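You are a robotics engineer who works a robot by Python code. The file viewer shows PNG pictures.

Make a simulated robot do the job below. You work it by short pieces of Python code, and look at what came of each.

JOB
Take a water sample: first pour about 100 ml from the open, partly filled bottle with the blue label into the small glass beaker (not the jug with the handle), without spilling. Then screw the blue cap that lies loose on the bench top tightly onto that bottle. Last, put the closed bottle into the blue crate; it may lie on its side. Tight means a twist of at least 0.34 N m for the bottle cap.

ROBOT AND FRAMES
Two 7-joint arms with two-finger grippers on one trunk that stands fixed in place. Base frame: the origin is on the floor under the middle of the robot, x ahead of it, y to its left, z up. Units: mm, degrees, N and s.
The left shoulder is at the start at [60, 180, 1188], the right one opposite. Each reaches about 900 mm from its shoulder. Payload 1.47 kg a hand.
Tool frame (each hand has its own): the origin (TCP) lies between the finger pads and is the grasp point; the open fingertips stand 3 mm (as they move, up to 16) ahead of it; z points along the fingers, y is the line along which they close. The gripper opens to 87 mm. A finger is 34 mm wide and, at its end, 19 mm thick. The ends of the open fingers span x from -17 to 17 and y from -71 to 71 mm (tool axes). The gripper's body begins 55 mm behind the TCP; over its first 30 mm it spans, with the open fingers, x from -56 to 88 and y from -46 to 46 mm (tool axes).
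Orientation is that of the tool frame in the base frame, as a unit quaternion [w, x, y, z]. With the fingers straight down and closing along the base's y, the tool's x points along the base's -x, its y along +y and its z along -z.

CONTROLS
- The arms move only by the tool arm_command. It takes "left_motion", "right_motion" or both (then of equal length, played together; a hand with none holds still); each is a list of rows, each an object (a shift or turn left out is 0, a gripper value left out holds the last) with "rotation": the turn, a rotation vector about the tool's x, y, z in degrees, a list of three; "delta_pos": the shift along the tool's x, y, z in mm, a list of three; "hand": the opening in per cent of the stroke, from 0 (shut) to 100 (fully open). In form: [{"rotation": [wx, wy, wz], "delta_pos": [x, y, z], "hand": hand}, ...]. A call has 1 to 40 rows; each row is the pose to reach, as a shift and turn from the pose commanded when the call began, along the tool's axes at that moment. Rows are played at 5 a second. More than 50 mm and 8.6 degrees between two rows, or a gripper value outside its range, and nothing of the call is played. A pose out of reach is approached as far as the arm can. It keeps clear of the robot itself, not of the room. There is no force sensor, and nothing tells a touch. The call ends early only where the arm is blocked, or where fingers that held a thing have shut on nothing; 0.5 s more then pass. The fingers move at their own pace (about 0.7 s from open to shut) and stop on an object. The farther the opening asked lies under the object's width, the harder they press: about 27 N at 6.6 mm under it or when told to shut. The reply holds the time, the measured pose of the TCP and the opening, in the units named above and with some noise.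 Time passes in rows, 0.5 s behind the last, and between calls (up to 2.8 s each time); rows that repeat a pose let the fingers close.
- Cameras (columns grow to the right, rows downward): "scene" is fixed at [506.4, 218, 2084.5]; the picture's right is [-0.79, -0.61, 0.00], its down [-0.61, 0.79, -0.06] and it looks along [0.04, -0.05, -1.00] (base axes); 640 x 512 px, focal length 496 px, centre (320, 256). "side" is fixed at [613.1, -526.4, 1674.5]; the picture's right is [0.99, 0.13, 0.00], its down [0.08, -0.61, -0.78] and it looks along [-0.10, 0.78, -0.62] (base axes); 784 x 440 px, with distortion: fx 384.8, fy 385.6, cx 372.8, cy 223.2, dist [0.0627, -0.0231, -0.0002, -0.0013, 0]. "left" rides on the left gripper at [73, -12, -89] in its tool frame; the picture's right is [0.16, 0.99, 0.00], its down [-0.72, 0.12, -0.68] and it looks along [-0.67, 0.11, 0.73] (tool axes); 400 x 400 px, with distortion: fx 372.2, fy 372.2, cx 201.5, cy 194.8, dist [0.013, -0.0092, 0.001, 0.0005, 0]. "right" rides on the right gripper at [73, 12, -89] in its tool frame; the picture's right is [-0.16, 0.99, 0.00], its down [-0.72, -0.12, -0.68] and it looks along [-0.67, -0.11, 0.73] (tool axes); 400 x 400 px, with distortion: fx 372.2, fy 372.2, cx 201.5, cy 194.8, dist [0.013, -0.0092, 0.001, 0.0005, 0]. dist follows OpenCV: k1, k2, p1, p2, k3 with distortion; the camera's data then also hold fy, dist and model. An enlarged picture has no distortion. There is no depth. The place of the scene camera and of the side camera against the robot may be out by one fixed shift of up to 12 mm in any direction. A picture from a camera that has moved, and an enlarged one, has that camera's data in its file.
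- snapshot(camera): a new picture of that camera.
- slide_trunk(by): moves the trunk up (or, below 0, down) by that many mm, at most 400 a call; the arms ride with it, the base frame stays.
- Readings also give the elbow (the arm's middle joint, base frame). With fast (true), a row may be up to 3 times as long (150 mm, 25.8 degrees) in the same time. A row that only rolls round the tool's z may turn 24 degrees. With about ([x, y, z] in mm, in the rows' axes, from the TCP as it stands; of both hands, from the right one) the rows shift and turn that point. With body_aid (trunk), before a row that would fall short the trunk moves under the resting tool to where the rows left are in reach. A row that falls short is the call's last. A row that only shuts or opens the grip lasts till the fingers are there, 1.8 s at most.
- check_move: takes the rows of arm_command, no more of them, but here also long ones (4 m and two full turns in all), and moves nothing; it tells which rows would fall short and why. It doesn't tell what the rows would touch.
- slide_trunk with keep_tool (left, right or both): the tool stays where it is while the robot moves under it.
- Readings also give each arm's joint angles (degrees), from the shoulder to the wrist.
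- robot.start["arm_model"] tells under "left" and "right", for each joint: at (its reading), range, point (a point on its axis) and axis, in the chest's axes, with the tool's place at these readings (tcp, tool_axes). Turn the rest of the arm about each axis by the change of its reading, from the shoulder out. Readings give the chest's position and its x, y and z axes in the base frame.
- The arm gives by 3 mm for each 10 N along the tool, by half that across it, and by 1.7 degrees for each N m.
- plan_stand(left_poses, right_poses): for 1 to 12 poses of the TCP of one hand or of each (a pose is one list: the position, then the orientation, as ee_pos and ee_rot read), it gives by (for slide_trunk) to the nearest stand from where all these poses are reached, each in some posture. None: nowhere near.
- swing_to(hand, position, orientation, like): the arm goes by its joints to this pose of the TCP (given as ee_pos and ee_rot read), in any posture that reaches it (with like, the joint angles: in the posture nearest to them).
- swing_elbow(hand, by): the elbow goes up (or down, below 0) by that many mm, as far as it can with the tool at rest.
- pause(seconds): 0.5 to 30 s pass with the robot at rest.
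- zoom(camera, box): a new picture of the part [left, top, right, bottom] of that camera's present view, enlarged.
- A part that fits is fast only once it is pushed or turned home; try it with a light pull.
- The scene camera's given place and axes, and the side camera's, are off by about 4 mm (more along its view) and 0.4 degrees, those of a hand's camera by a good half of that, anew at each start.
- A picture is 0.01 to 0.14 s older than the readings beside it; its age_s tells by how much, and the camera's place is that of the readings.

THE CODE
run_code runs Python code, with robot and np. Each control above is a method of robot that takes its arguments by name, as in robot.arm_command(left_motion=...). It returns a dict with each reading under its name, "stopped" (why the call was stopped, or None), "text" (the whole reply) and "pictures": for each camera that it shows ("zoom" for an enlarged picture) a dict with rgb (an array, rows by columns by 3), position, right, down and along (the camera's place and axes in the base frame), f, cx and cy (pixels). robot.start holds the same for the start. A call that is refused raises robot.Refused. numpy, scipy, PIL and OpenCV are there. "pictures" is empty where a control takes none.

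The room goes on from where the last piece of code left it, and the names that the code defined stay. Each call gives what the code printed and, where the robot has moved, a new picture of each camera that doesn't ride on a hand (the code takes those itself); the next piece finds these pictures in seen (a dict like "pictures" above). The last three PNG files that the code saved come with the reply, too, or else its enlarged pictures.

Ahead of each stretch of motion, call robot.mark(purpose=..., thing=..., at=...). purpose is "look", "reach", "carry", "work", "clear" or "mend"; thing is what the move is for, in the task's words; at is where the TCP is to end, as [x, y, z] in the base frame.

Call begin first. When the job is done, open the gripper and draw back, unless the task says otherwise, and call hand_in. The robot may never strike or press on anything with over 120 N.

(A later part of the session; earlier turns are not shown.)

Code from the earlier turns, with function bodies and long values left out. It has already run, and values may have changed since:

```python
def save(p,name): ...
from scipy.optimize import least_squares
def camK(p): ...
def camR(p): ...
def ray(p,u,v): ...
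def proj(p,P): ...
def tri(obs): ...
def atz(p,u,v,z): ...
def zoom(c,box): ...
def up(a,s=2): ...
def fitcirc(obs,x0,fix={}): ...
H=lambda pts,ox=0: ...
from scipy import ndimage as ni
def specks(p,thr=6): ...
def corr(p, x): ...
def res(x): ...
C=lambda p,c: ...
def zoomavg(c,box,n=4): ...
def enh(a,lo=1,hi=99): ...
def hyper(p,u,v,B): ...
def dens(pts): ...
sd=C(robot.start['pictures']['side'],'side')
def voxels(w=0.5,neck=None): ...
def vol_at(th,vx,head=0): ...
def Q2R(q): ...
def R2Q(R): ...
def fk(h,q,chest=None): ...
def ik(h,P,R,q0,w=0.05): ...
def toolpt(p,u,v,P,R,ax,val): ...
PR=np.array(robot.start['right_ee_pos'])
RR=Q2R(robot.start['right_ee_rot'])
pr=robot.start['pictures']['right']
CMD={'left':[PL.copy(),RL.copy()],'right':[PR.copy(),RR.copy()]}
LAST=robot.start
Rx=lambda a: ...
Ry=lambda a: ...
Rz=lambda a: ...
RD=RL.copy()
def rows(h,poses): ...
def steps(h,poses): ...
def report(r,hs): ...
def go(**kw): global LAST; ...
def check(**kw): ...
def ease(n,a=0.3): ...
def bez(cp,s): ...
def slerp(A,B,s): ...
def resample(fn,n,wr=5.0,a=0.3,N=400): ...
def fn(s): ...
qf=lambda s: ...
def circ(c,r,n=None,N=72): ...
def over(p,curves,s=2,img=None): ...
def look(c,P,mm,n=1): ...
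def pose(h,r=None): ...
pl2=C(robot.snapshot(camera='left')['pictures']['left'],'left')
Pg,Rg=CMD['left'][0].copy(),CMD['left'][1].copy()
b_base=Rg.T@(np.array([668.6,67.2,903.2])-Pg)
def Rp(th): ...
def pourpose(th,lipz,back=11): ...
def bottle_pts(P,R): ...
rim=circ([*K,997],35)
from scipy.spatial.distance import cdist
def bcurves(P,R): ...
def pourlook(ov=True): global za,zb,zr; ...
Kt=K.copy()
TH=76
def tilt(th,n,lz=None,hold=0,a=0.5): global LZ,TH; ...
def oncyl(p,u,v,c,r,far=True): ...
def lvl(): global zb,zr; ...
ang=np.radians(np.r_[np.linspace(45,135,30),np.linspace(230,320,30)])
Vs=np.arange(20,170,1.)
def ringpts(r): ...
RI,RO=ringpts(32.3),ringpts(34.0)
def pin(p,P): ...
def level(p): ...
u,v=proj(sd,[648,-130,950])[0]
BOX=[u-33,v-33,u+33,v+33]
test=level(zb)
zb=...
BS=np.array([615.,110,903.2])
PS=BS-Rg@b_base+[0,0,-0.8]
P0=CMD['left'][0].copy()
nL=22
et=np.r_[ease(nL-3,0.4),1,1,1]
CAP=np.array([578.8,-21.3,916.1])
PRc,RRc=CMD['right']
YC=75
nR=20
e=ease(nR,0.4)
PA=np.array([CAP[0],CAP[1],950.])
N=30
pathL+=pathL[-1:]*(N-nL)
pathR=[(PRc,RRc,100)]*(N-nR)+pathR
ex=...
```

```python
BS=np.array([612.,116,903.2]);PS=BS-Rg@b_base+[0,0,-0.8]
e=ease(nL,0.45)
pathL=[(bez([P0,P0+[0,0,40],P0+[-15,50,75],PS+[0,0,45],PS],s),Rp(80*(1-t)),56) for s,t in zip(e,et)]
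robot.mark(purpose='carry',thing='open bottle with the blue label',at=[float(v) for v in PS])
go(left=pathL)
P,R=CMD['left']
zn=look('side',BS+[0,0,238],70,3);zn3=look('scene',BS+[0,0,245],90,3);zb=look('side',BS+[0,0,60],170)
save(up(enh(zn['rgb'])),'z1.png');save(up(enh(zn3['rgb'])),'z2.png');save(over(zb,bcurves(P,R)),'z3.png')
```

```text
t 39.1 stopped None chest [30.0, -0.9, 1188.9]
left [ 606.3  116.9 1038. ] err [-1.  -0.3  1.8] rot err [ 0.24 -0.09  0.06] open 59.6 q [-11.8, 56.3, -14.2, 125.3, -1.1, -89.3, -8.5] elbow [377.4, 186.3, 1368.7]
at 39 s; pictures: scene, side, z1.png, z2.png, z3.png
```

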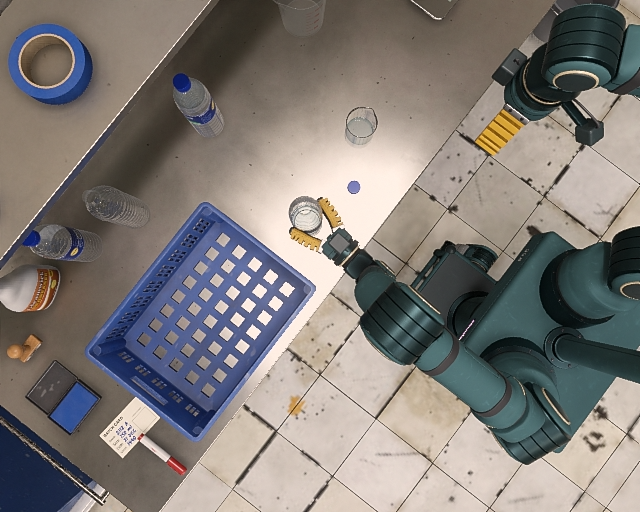

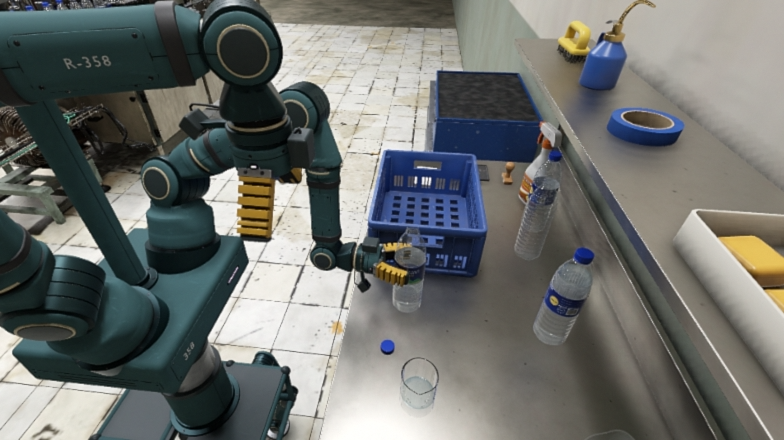

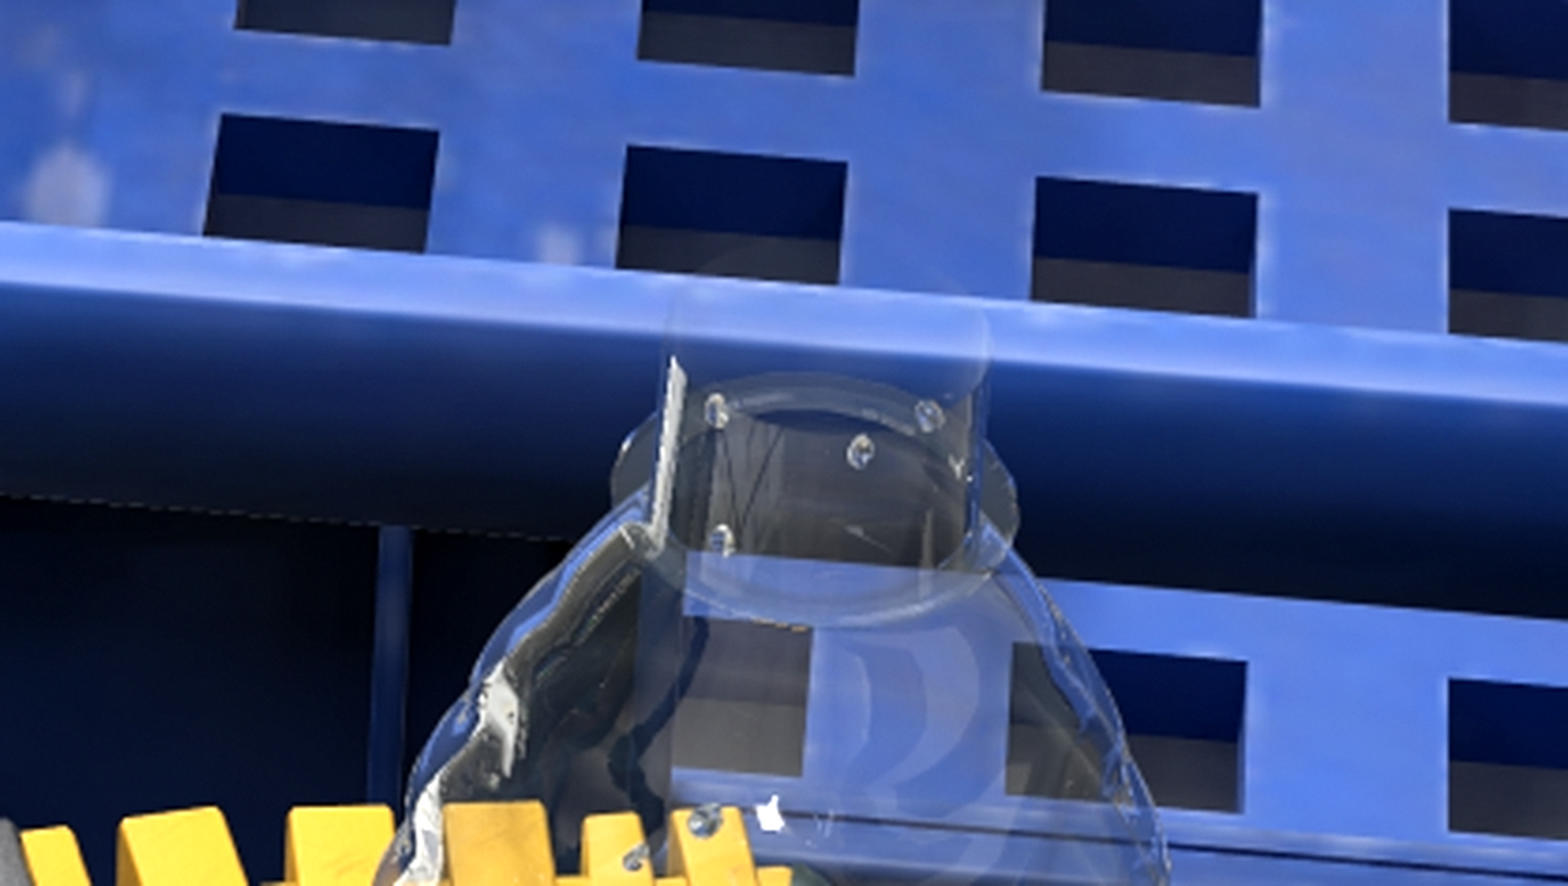

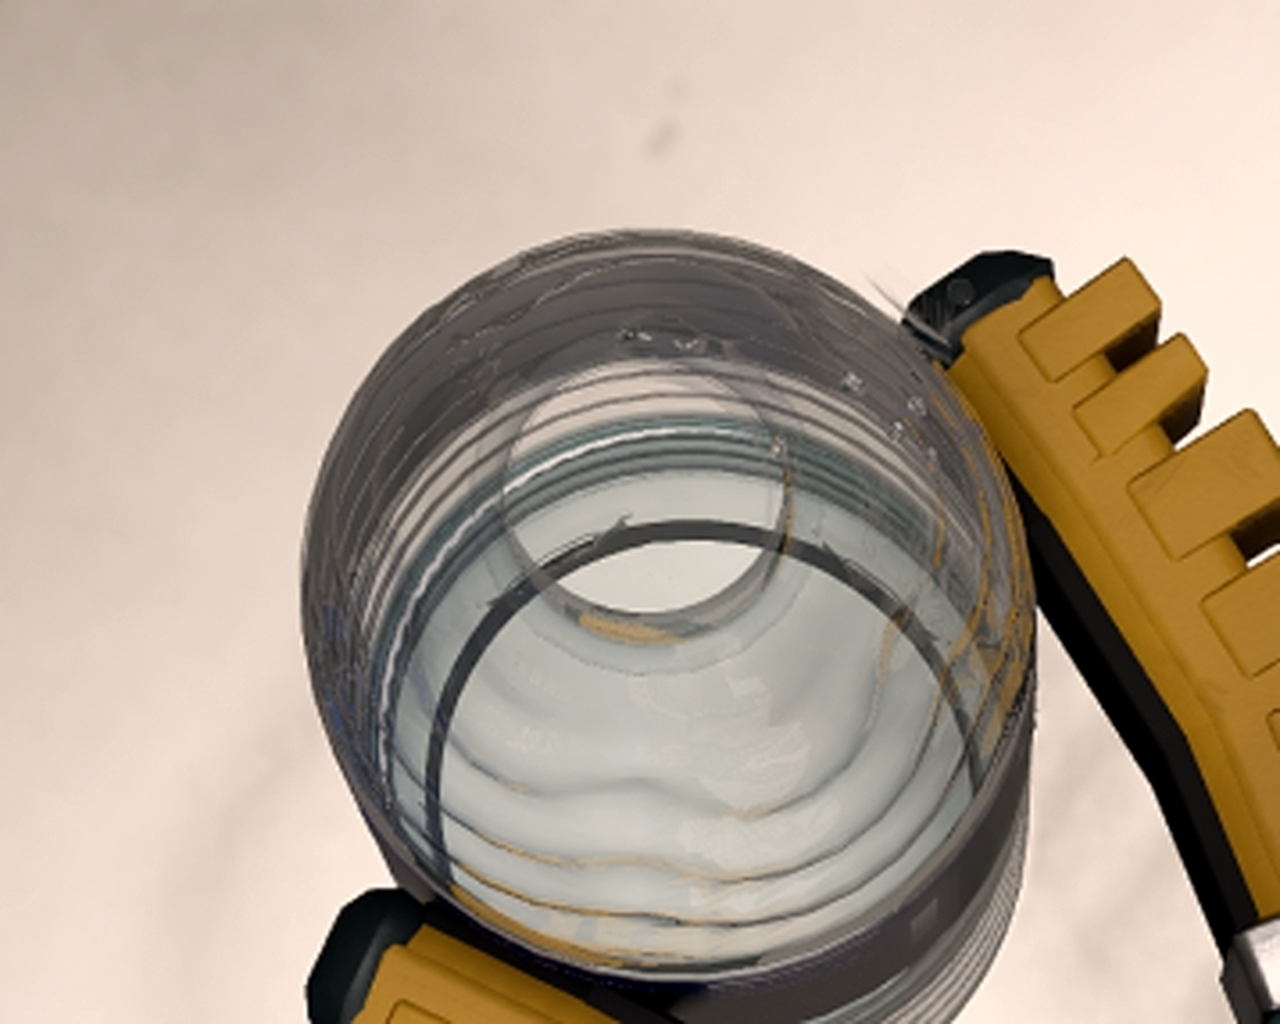

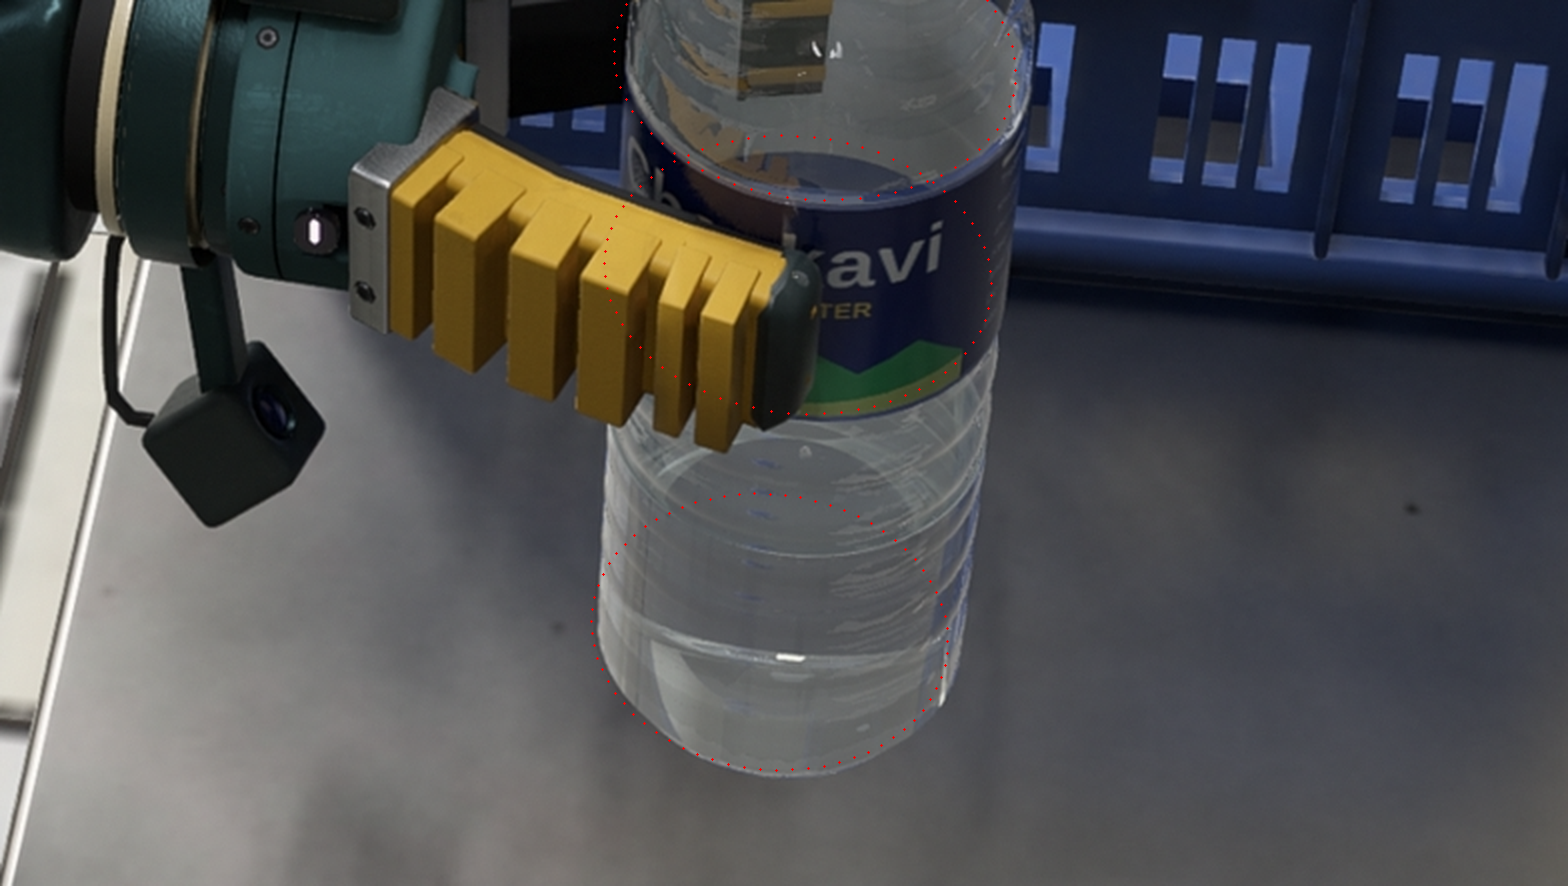

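```python
fS=H([(611,490),(625,440),(1018,505),(1000,455),(810,373),(730,381),(880,381),(850,627),(760,620),(940,607),(1005,550)])
fT=H([(650,674),(570,655),(740,650),(800,590),(826,510)])
mT=H([(505,470),(520,540),(580,600),(645,613),(720,592),(775,530),(785,470)])
mS=H([(668,340),(685,380),(988,350),(975,385),(720,255),(800,232),(690,275)])
print('flange',fitcirc([(zn,fS),(zn3,fT)],[612,116,1140,16]));print('mouth',fitcirc([(zn,mS),(zn3,mT)],[612,116,1155,13]))
lT=H([(430,905),(560,968),(680,981),(800,957),(900,897),(990,790)]);lS=H([(626,70),(660,140),(740,190),(850,208),(950,185),(1015,130)])
print('label',fitcirc([(zb,lS),(zn3,lT)],[612,116,1064,35]))
pl4=C(robot.snapshot(camera='left')['pictures']['left'],'left')
PA=np.array([CAP[0],CAP[1],945.]);e=ease(18,0.4)
pathR=[(bez([PRc,PRc+[70,30,-110],PA+[0,-8,170],PA],s),Rz(YC*min(1,s*1.15))@RD,100-48*min(1,s*1.3)) for s in e]
print(steps('right',pathR))
robot.mark(purpose='reach',thing='blue cap',at=[578.8,-21.3,919.])
go(right=pathR)
cc=[circ(CAP,15.4),circ(CAP-[0,0,13],15.4)]
zb=look('side',CAP+[0,0,25],100,2);pr2=C(robot.snapshot(camera='right')['pictures']['right'],'right')
save(over(zb,cc),'z1.png');save(over(pr2,cc),'z2.png');save(up(np.hstack([pl2['rgb'],pl4['rgb']])),'z3.png')
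```

```text
flange (array([ 614.3,  113.5, 1138. ,   16.1]), np.float64(0.64))
mouth (array([ 614. ,  113.3, 1154.5,   12.7]), np.float64(1.08))
label (array([ 614.3,  113.7, 1064.4,   35.7]), np.float64(0.16))
(np.float64(39.7), np.float64(6.7))
t 43.1 stopped None chest [30.1, -0.9, 1188.9]
right [577.6 -19.7 945.6] err [-1.2  1.6  0.6] rot err [0.11 0.23 0.14] open 46.6 q [-8.8, 57.8, 8.0, 90.7, -39.2, 44.1, -30.1] elbow [382.7, -183.5, 1359.3]
at 43 s; pictures: scene, side, z1.png, z2.png, z3.png
```

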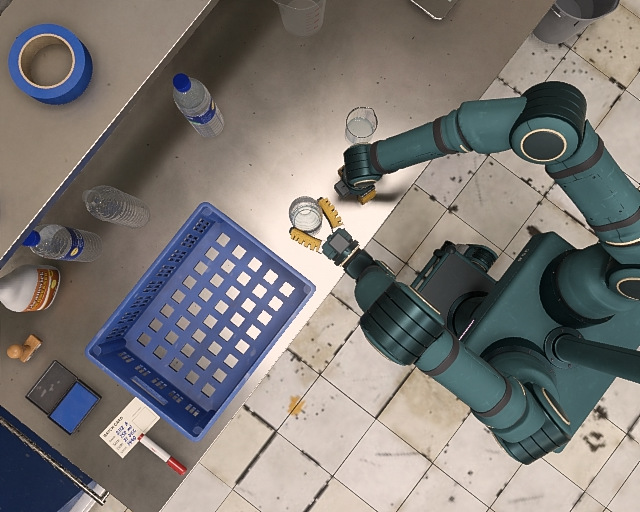

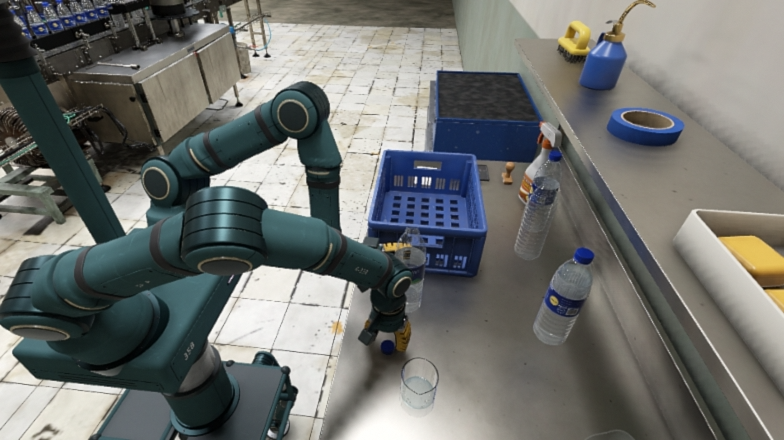

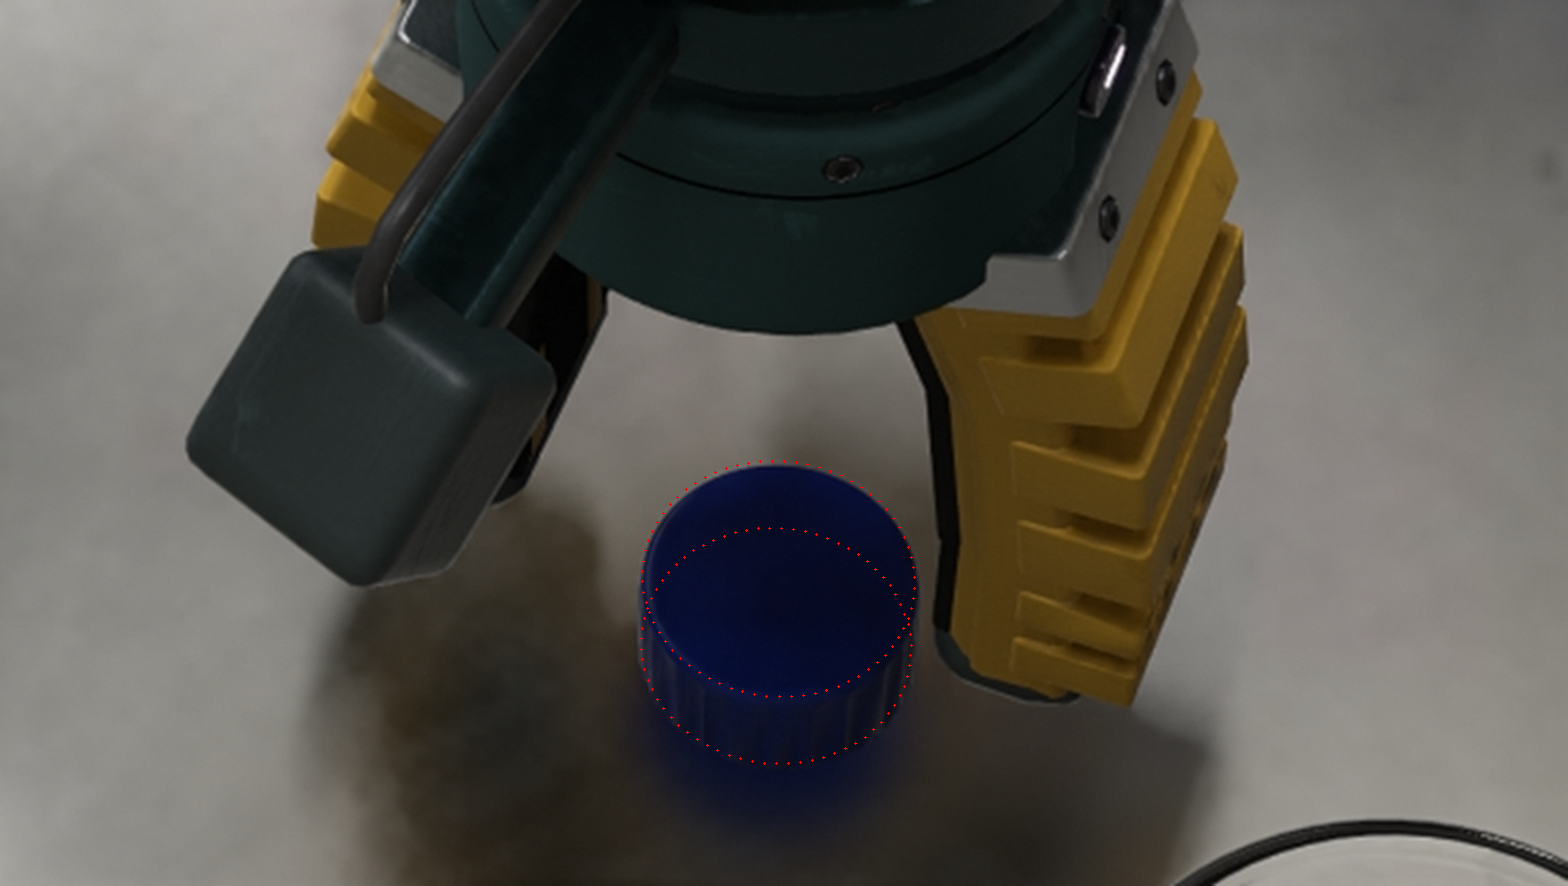

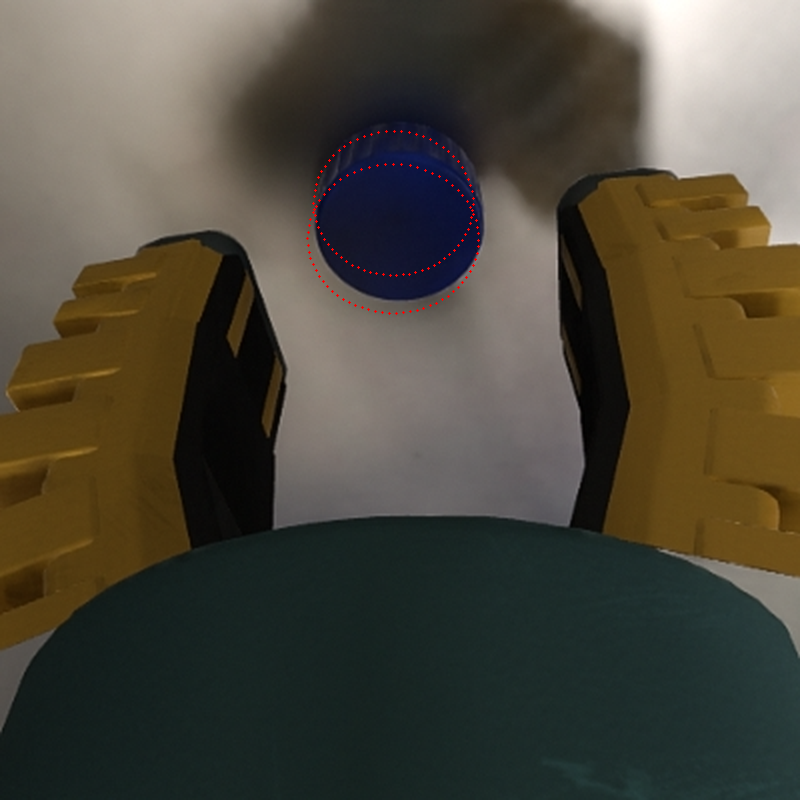

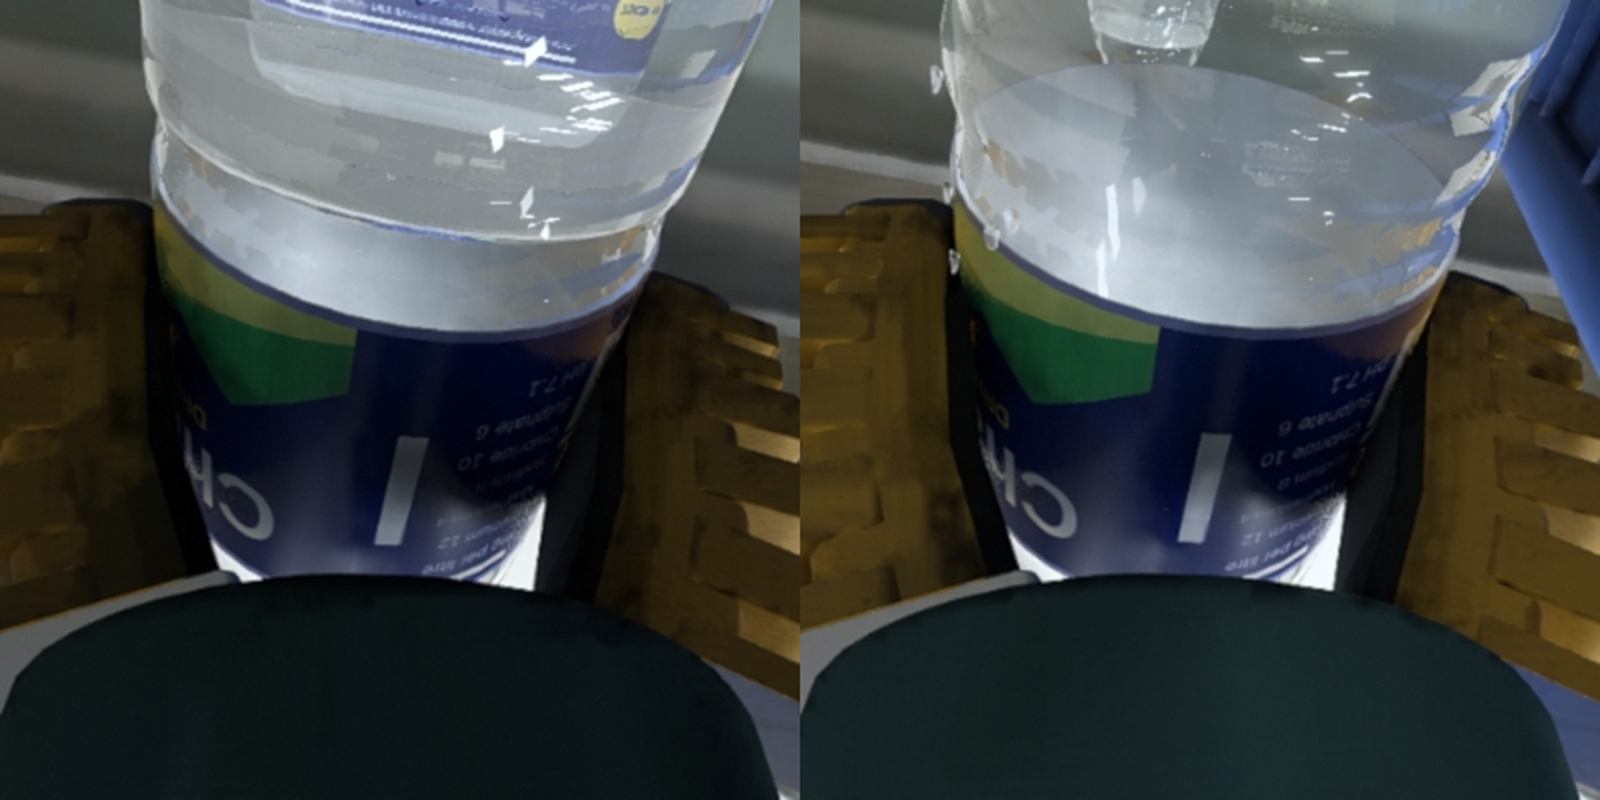

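```python
zh=zoomavg('right',[100,45,310,255],4)
save(up(enh(zh['rgb'].astype(float)**0.5),3),'z1.png')
P,R=pose('right')
print('cam in tool',R.T@(zh['position']-P),R.T@(pr2['position']-P),(R.T@zh['along']).round(3), RR.T@(pr['position']-PR),RR.T@(C(pr,'right')['position']-PR))
for u,v,x in [(935,625,16.5),(1050,702,15),(528,485,16.5),(608,300,-16.5),(925,385,17)]: print(toolpt(zb,u/2,v/2,P,R,0,x))
```

```text
cam in tool [ 72.04689261  11.24133002 -87.23641831] [ 72.04689261  11.24133002 -87.23641831] [-0.67  -0.106  0.735] [ 73.9  12.7 -88.8] [ 72.05288875  12.66733029 -88.72291007]
[ 16.5 -24.9   4.5]
[ 15.  -38.   13.6]
[16.5 22.8  5. ]
[-16.5  26.1  15.2]
[ 17.  -22.2 -37.9]
at 43 s; pictures: z1.png
```

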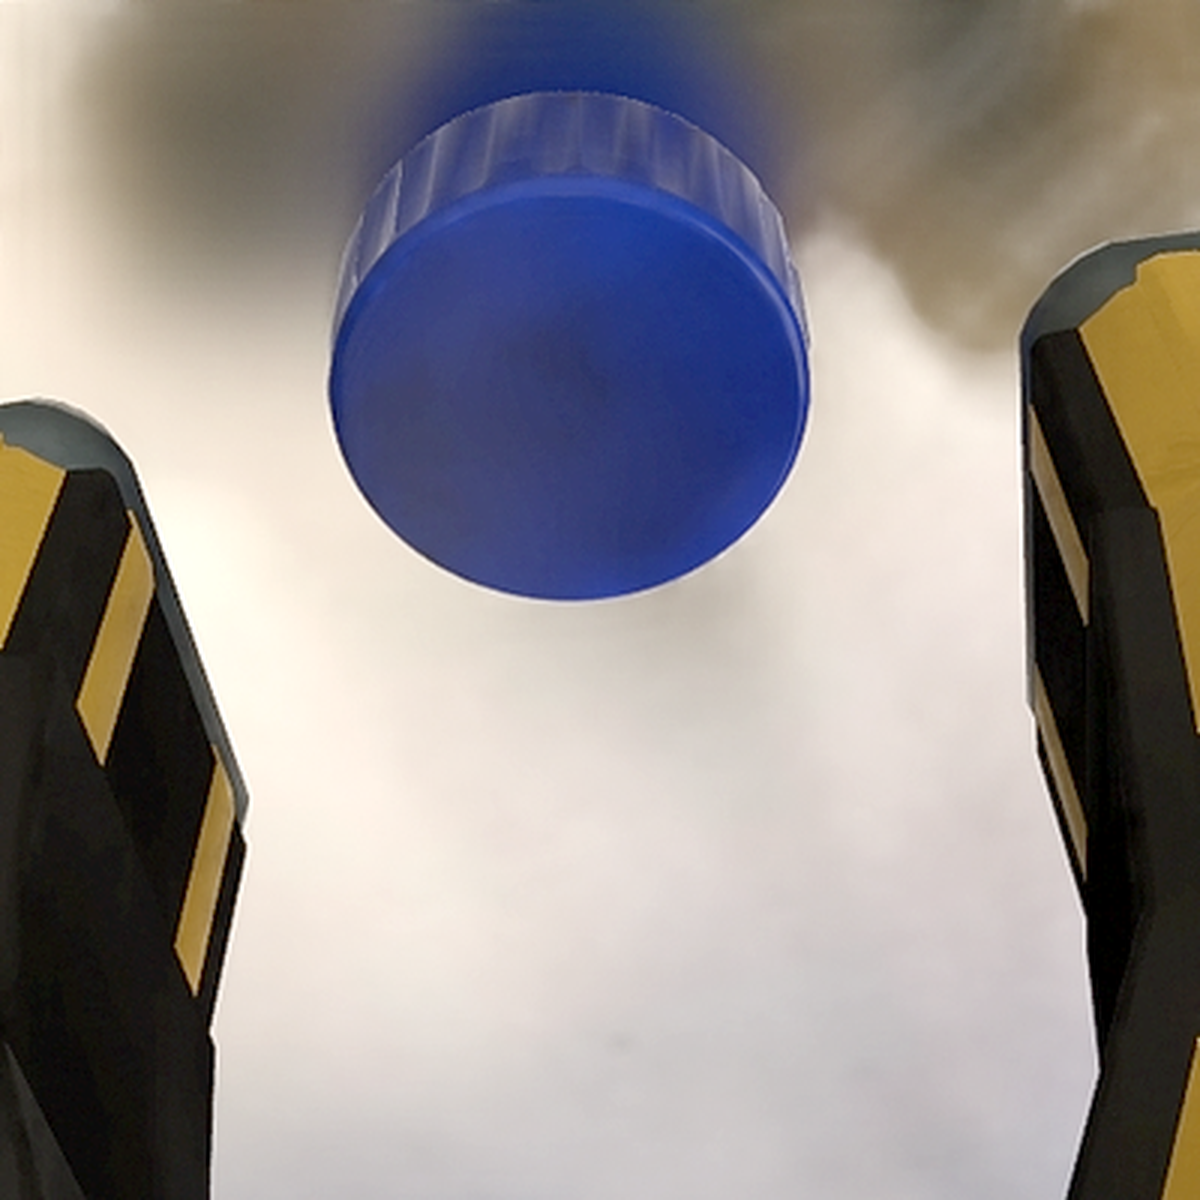

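```python
c0=C(pr,'right');RCT=camR(c0)@RR   # camera axes in the tool frame
def tcam(p,pos):
    q=dict(p);q['position']=np.array(pos,float);q['right'],q['down'],q['along']=RCT;return q
T=lambda pts:[(u/3,v/3) for u,v in pts]
rect=[T([(110,472),(245,845),(1032,342),(1036,752)]),T([(42,655),(211,1035),(1098,510),(1086,918)])]
for cx_ in (70,72,74):
    def rr_(x):
        q=tcam(zh,[cx_,x[0],-88.3]);o=[]
        for k in range(2):
            w,h,z=x[1+3*k:4+3*k];o+=list((proj(q,[[w,-h,z],[-w,-h,z],[w,h,z],[-w,h,z]])-rect[k]).ravel())
        return o
    s=least_squares(rr_,[12,15,23,10,15,23,-5]);print(cx_,s.x.round(1),np.abs(s.fun).max().round(1))
    q=tcam(zh,[cx_,s.x[0],-88.3])
    top=T([(330,385),(360,490),(450,573),(570,601),(690,570),(780,480),(810,380),(760,255),(680,195),(570,172),(460,202),(370,285)])
    bot=T([(400,160),(480,108),(570,92),(660,107),(740,160),(350,240),(790,255)])
    print('  top',fitcirc([(q,top)],[0,0,30,15.3],{3:15.3}),'bot',fitcirc([(q,bot)],[0,0,42,15.3],{3:15.4}))
```

```text
70 [10.  13.5 24.   7.6 13.3 24.5 -7.5] 3.4
  top (array([-0.2, -1.7, 31.2, 15.3]), np.float64(0.49)) bot (array([-0.1, -1.8, 43. , 15.4]), np.float64(0.08))
72 [10.3 13.9 24.7 10.4 13.7 25.2 -5.2] 3.4
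  top (array([ 1.8, -1.4, 31.2, 15.3]), np.float64(0.49)) bot (array([ 1.9, -1.5, 43. , 15.4]), np.float64(0.08))
74 [10.6 14.3 25.3 13.1 14.1 25.9 -2.8] 3.4
  top (array([ 3.8, -1.1, 31.2, 15.3]), np.float64(0.49)) bot (array([ 3.9, -1.2, 43. , 15.4]), np.float64(0.08))
at 43 s; pictures: none, as the robot has not moved
```

```python
RC=Rz(YC)@RD;PC=np.array([580.2,-21.8,918.7]);P0=CMD['right'][0].copy()
go(right=[(P0+(PC-P0)*s,RC,h) for s,h in zip(ease(5,0.5),[52,52,52,48,44])]+[(PC,RC,h) for h in (36,20)])
zh=zoomavg('right',[100,80,310,290],4);zb=look('side',CAP+[0,0,10],90,2)
save(up(enh(zh['rgb'].astype(float)**0.5),3),'z1.png');save(over(zb,cc,img=enh(zb['rgb'].astype(float)**0.6)),'z2.png')
```

```text
t 45.8 stopped None chest [29.0, 0.6, 1188.7]
right [580.5 -19.5 920.8] err [0.3 2.3 2.1] rot err [0.18 0.14 0.05] open 23.4 q [-8.6, 60.6, 6.9, 89.8, -40.1, 41.9, -29.7] elbow [391.1, -180.6, 1343.1]
at 46 s; pictures: scene, side, z1.png, z2.png
```

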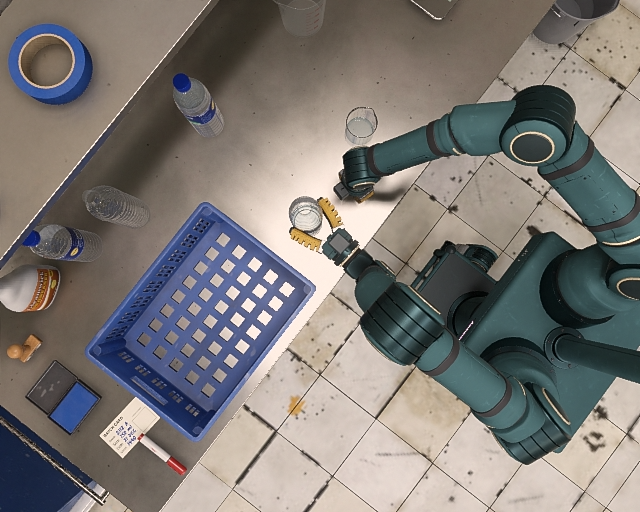

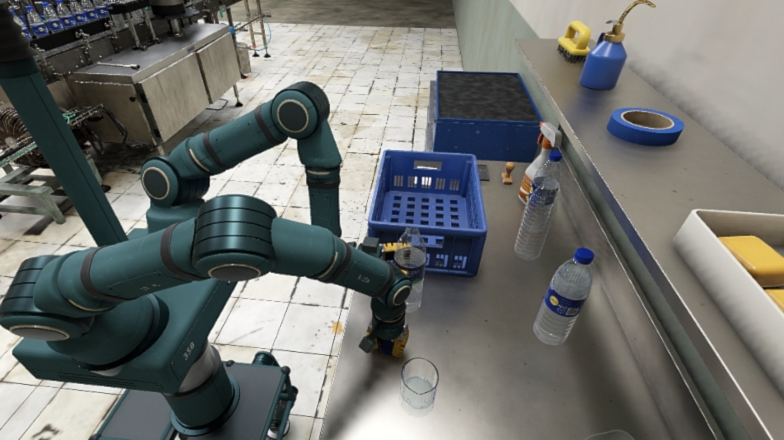

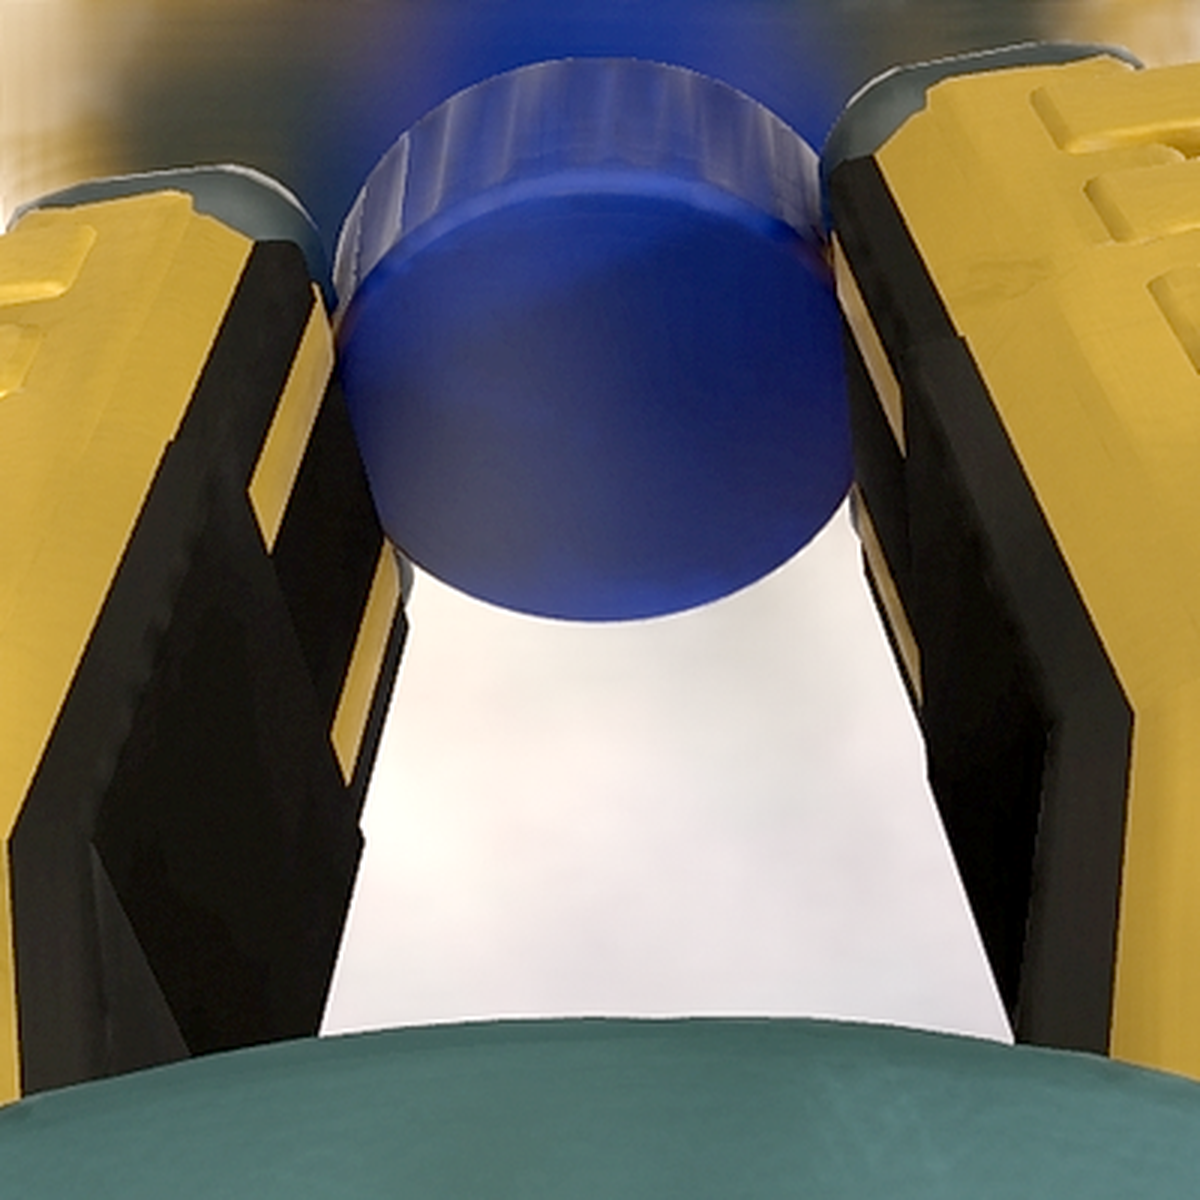

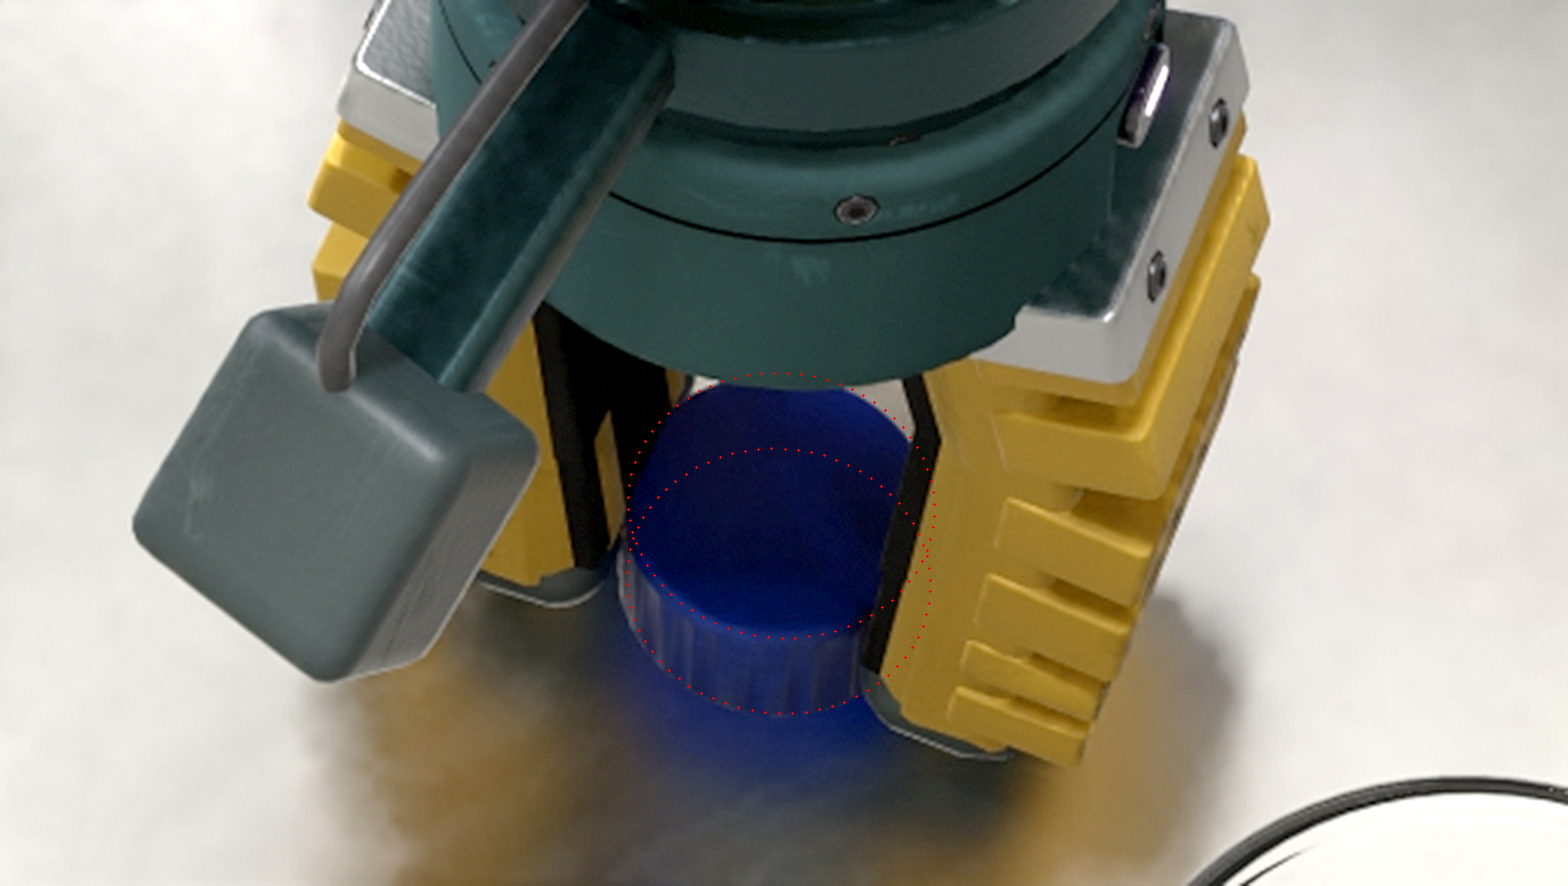

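```python
CT=[70,10,-88.3];zh0=zh
top=T([(410,565),(500,606),(600,622),(700,605),(790,558),(850,495),(600,168),(500,187),(410,250),(700,180),(780,218)])
bot=T([(408,130),(490,80),(595,57),(690,72),(760,105),(818,155),(345,230)])
q=tcam(zh,CT);print('top',fitcirc([(q,top)],[0,0,5,15.3],{3:15.3}),'bot',fitcirc([(q,bot)],[0,0,17,15.3],{3:15.4}))
NK=np.array([614.1,113.4,1154.7]);YS=195
PH=np.array([NK[0]+1,NK[1]-0.5,NK[2]+17.5+12])
P0=CMD['right'][0].copy()
f2=lambda s:(bez([P0,P0+[0,-6,150],[583,-25,1230],PH+[-8,-40,45],PH],s),RC)
ps,ss=resample(f2,22,a=0.35);ey=np.r_[0,0,0,ease(19,0.25)]
pathR=[(p[0],Rz(YC+(YS-YC)*t)@RD,0) for p,t in zip(ps,ey)]
bp=bottle_pts(*CMD['left'])+[2,-2.5,0]
fing=np.array([[x,y,z] for x in(-17,17) for y,z in[(-35,16),(35,16),(0,18),(-45,-20),(45,-20),(-45,-50),(45,-50)]]+[[-56,y,z] for y in(-16,16) for z in(-62,-100)]+[[x,y,z] for x in(60,100) for y in(0,28) for z in(-76,-110)])
for p in pathR: print(p[0].round(),cdist(p[0]+fing@p[1].T,bp).min().round(),cdist(p[0]+fing@p[1].T,rim).min().round())
print(steps('right',pathR));check(right=pathR)
q=np.array(LAST['right_joint angles'])
for p in pathR: q,err=ik('right',p[0],p[1],q)
print(q.round(),err,fk('right',q)[2][[3,5]].round())
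```

```text
top (array([ 0.3,  0.3,  7.5, 15.3]), np.float64(0.59)) bot (array([ 1. ,  0.3, 18. , 15.4]), np.float64(0.08))
[580. -22. 921.] 49.0 57.0
[580. -22. 928.] 50.0 54.0
[580. -23. 939.] 50.0 50.0
[580. -23. 955.] 51.0 51.0
[580. -23. 973.] 49.0 52.0
[581. -23. 994.] 48.0 58.0
[ 581.  -23. 1017.] 47.0 62.0
[ 581.  -22. 1040.] 50.0 73.0
[ 582.  -20. 1064.] 57.0 89.0
[ 583.  -17. 1087.] 65.0 106.0
[ 584.  -13. 1110.] 60.0 125.0
[ 586.   -7. 1132.] 57.0 144.0
[5.880e+02 1.000e+00 1.154e+03] 56.0 163.0
[ 591.   12. 1174.] 53.0 183.0
[ 595.   27. 1192.] 44.0 202.0
[ 600.   46. 1203.] 40.0 219.0
[ 605.   66. 1207.] 37.0 232.0
[ 609.   84. 1204.] 33.0 239.0
[ 612.   97. 1197.] 26.0 244.0
[ 614.  106. 1191.] 19.0 245.0
[ 615.  111. 1186.] 14.0 244.0
[ 615.  113. 1184.] 12.0 244.0
(np.float64(23.3), np.float64(7.7))
every row is in reach
[ -16.   61.   37.   55.  -47.   87. -145.] 0.0016129201775496424 [[ 376. -126. 1367.]
 [ 615.  113. 1377.]]
at 46 s; pictures: scene, side
```

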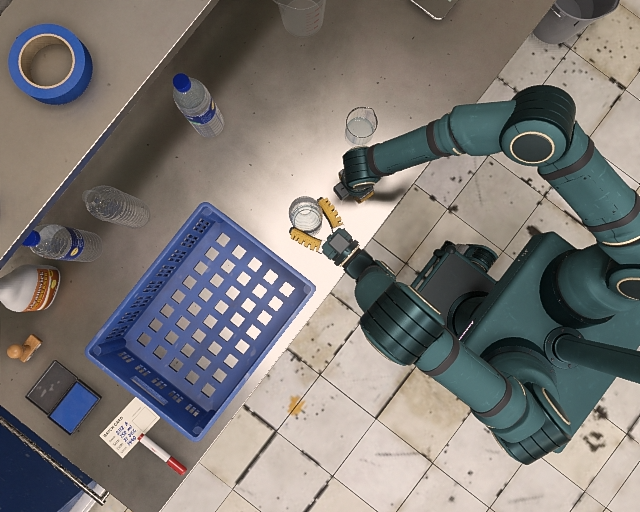

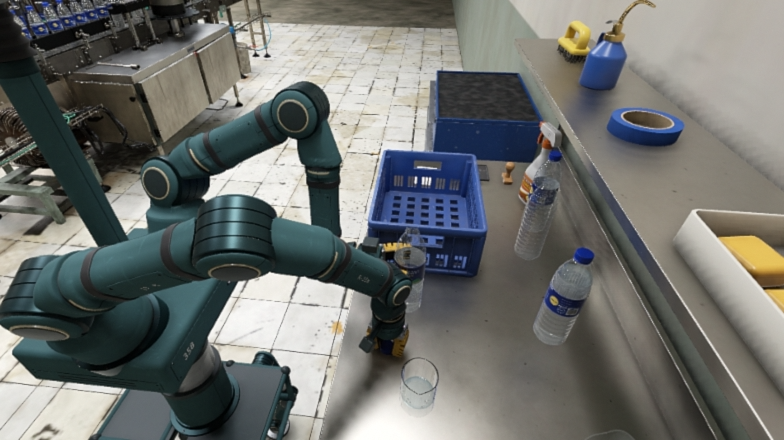

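```python
YS=210
ps,ss=resample(f2,23,a=0.35);ey=np.r_[0,0,ease(21,0.25)]
pathR=[(p[0],Rz(YC+(YS-YC)*t)@RD,15) for p,t in zip(ps,ey)];print(steps('right',pathR))
robot.mark(purpose='carry',thing='blue cap',at=[614.,113.,1168.])
r=go(right=pathR);print([l for l in r['text'].split('\n') if 'allow' in l])
nc=[circ(NK,12.8),circ([614.3,113.5,1138.1],16.1)]
def caplook(ov=True):
    global zh,zb,zh1
    zh=zoomavg('right',[100,80,310,290],3);zh1=zoomavg('right',[85,0,305,220],3);zb=look('side',NK+[0,0,5],90,2)
    save(np.hstack([up(enh(zh['rgb'].astype(float)**0.6)),up(enh(zh1['rgb']))]),'z1.png');save(over(zb,nc if ov else [],img=enh(zb['rgb'].astype(float)**0.7)),'z2.png')
caplook()
```

```text
(np.float64(22.3), np.float64(7.8))
t 50.8 stopped None chest [29.3, 0.8, 1188.9]
right [ 613.7  115.  1185.3] err [-1.4  2.1  1.1] rot err [-0.06  0.22  0.13] open 18.4 q [-15.0, 62.2, 40.0, 54.8, -49.6, 88.9, -159.8] elbow [378.7, -125.9, 1360.9]
["right joints allow a turn about the tool's z of: [360.0, -10.0]"]
at 51 s; pictures: scene, side, z1.png, z2.png
```

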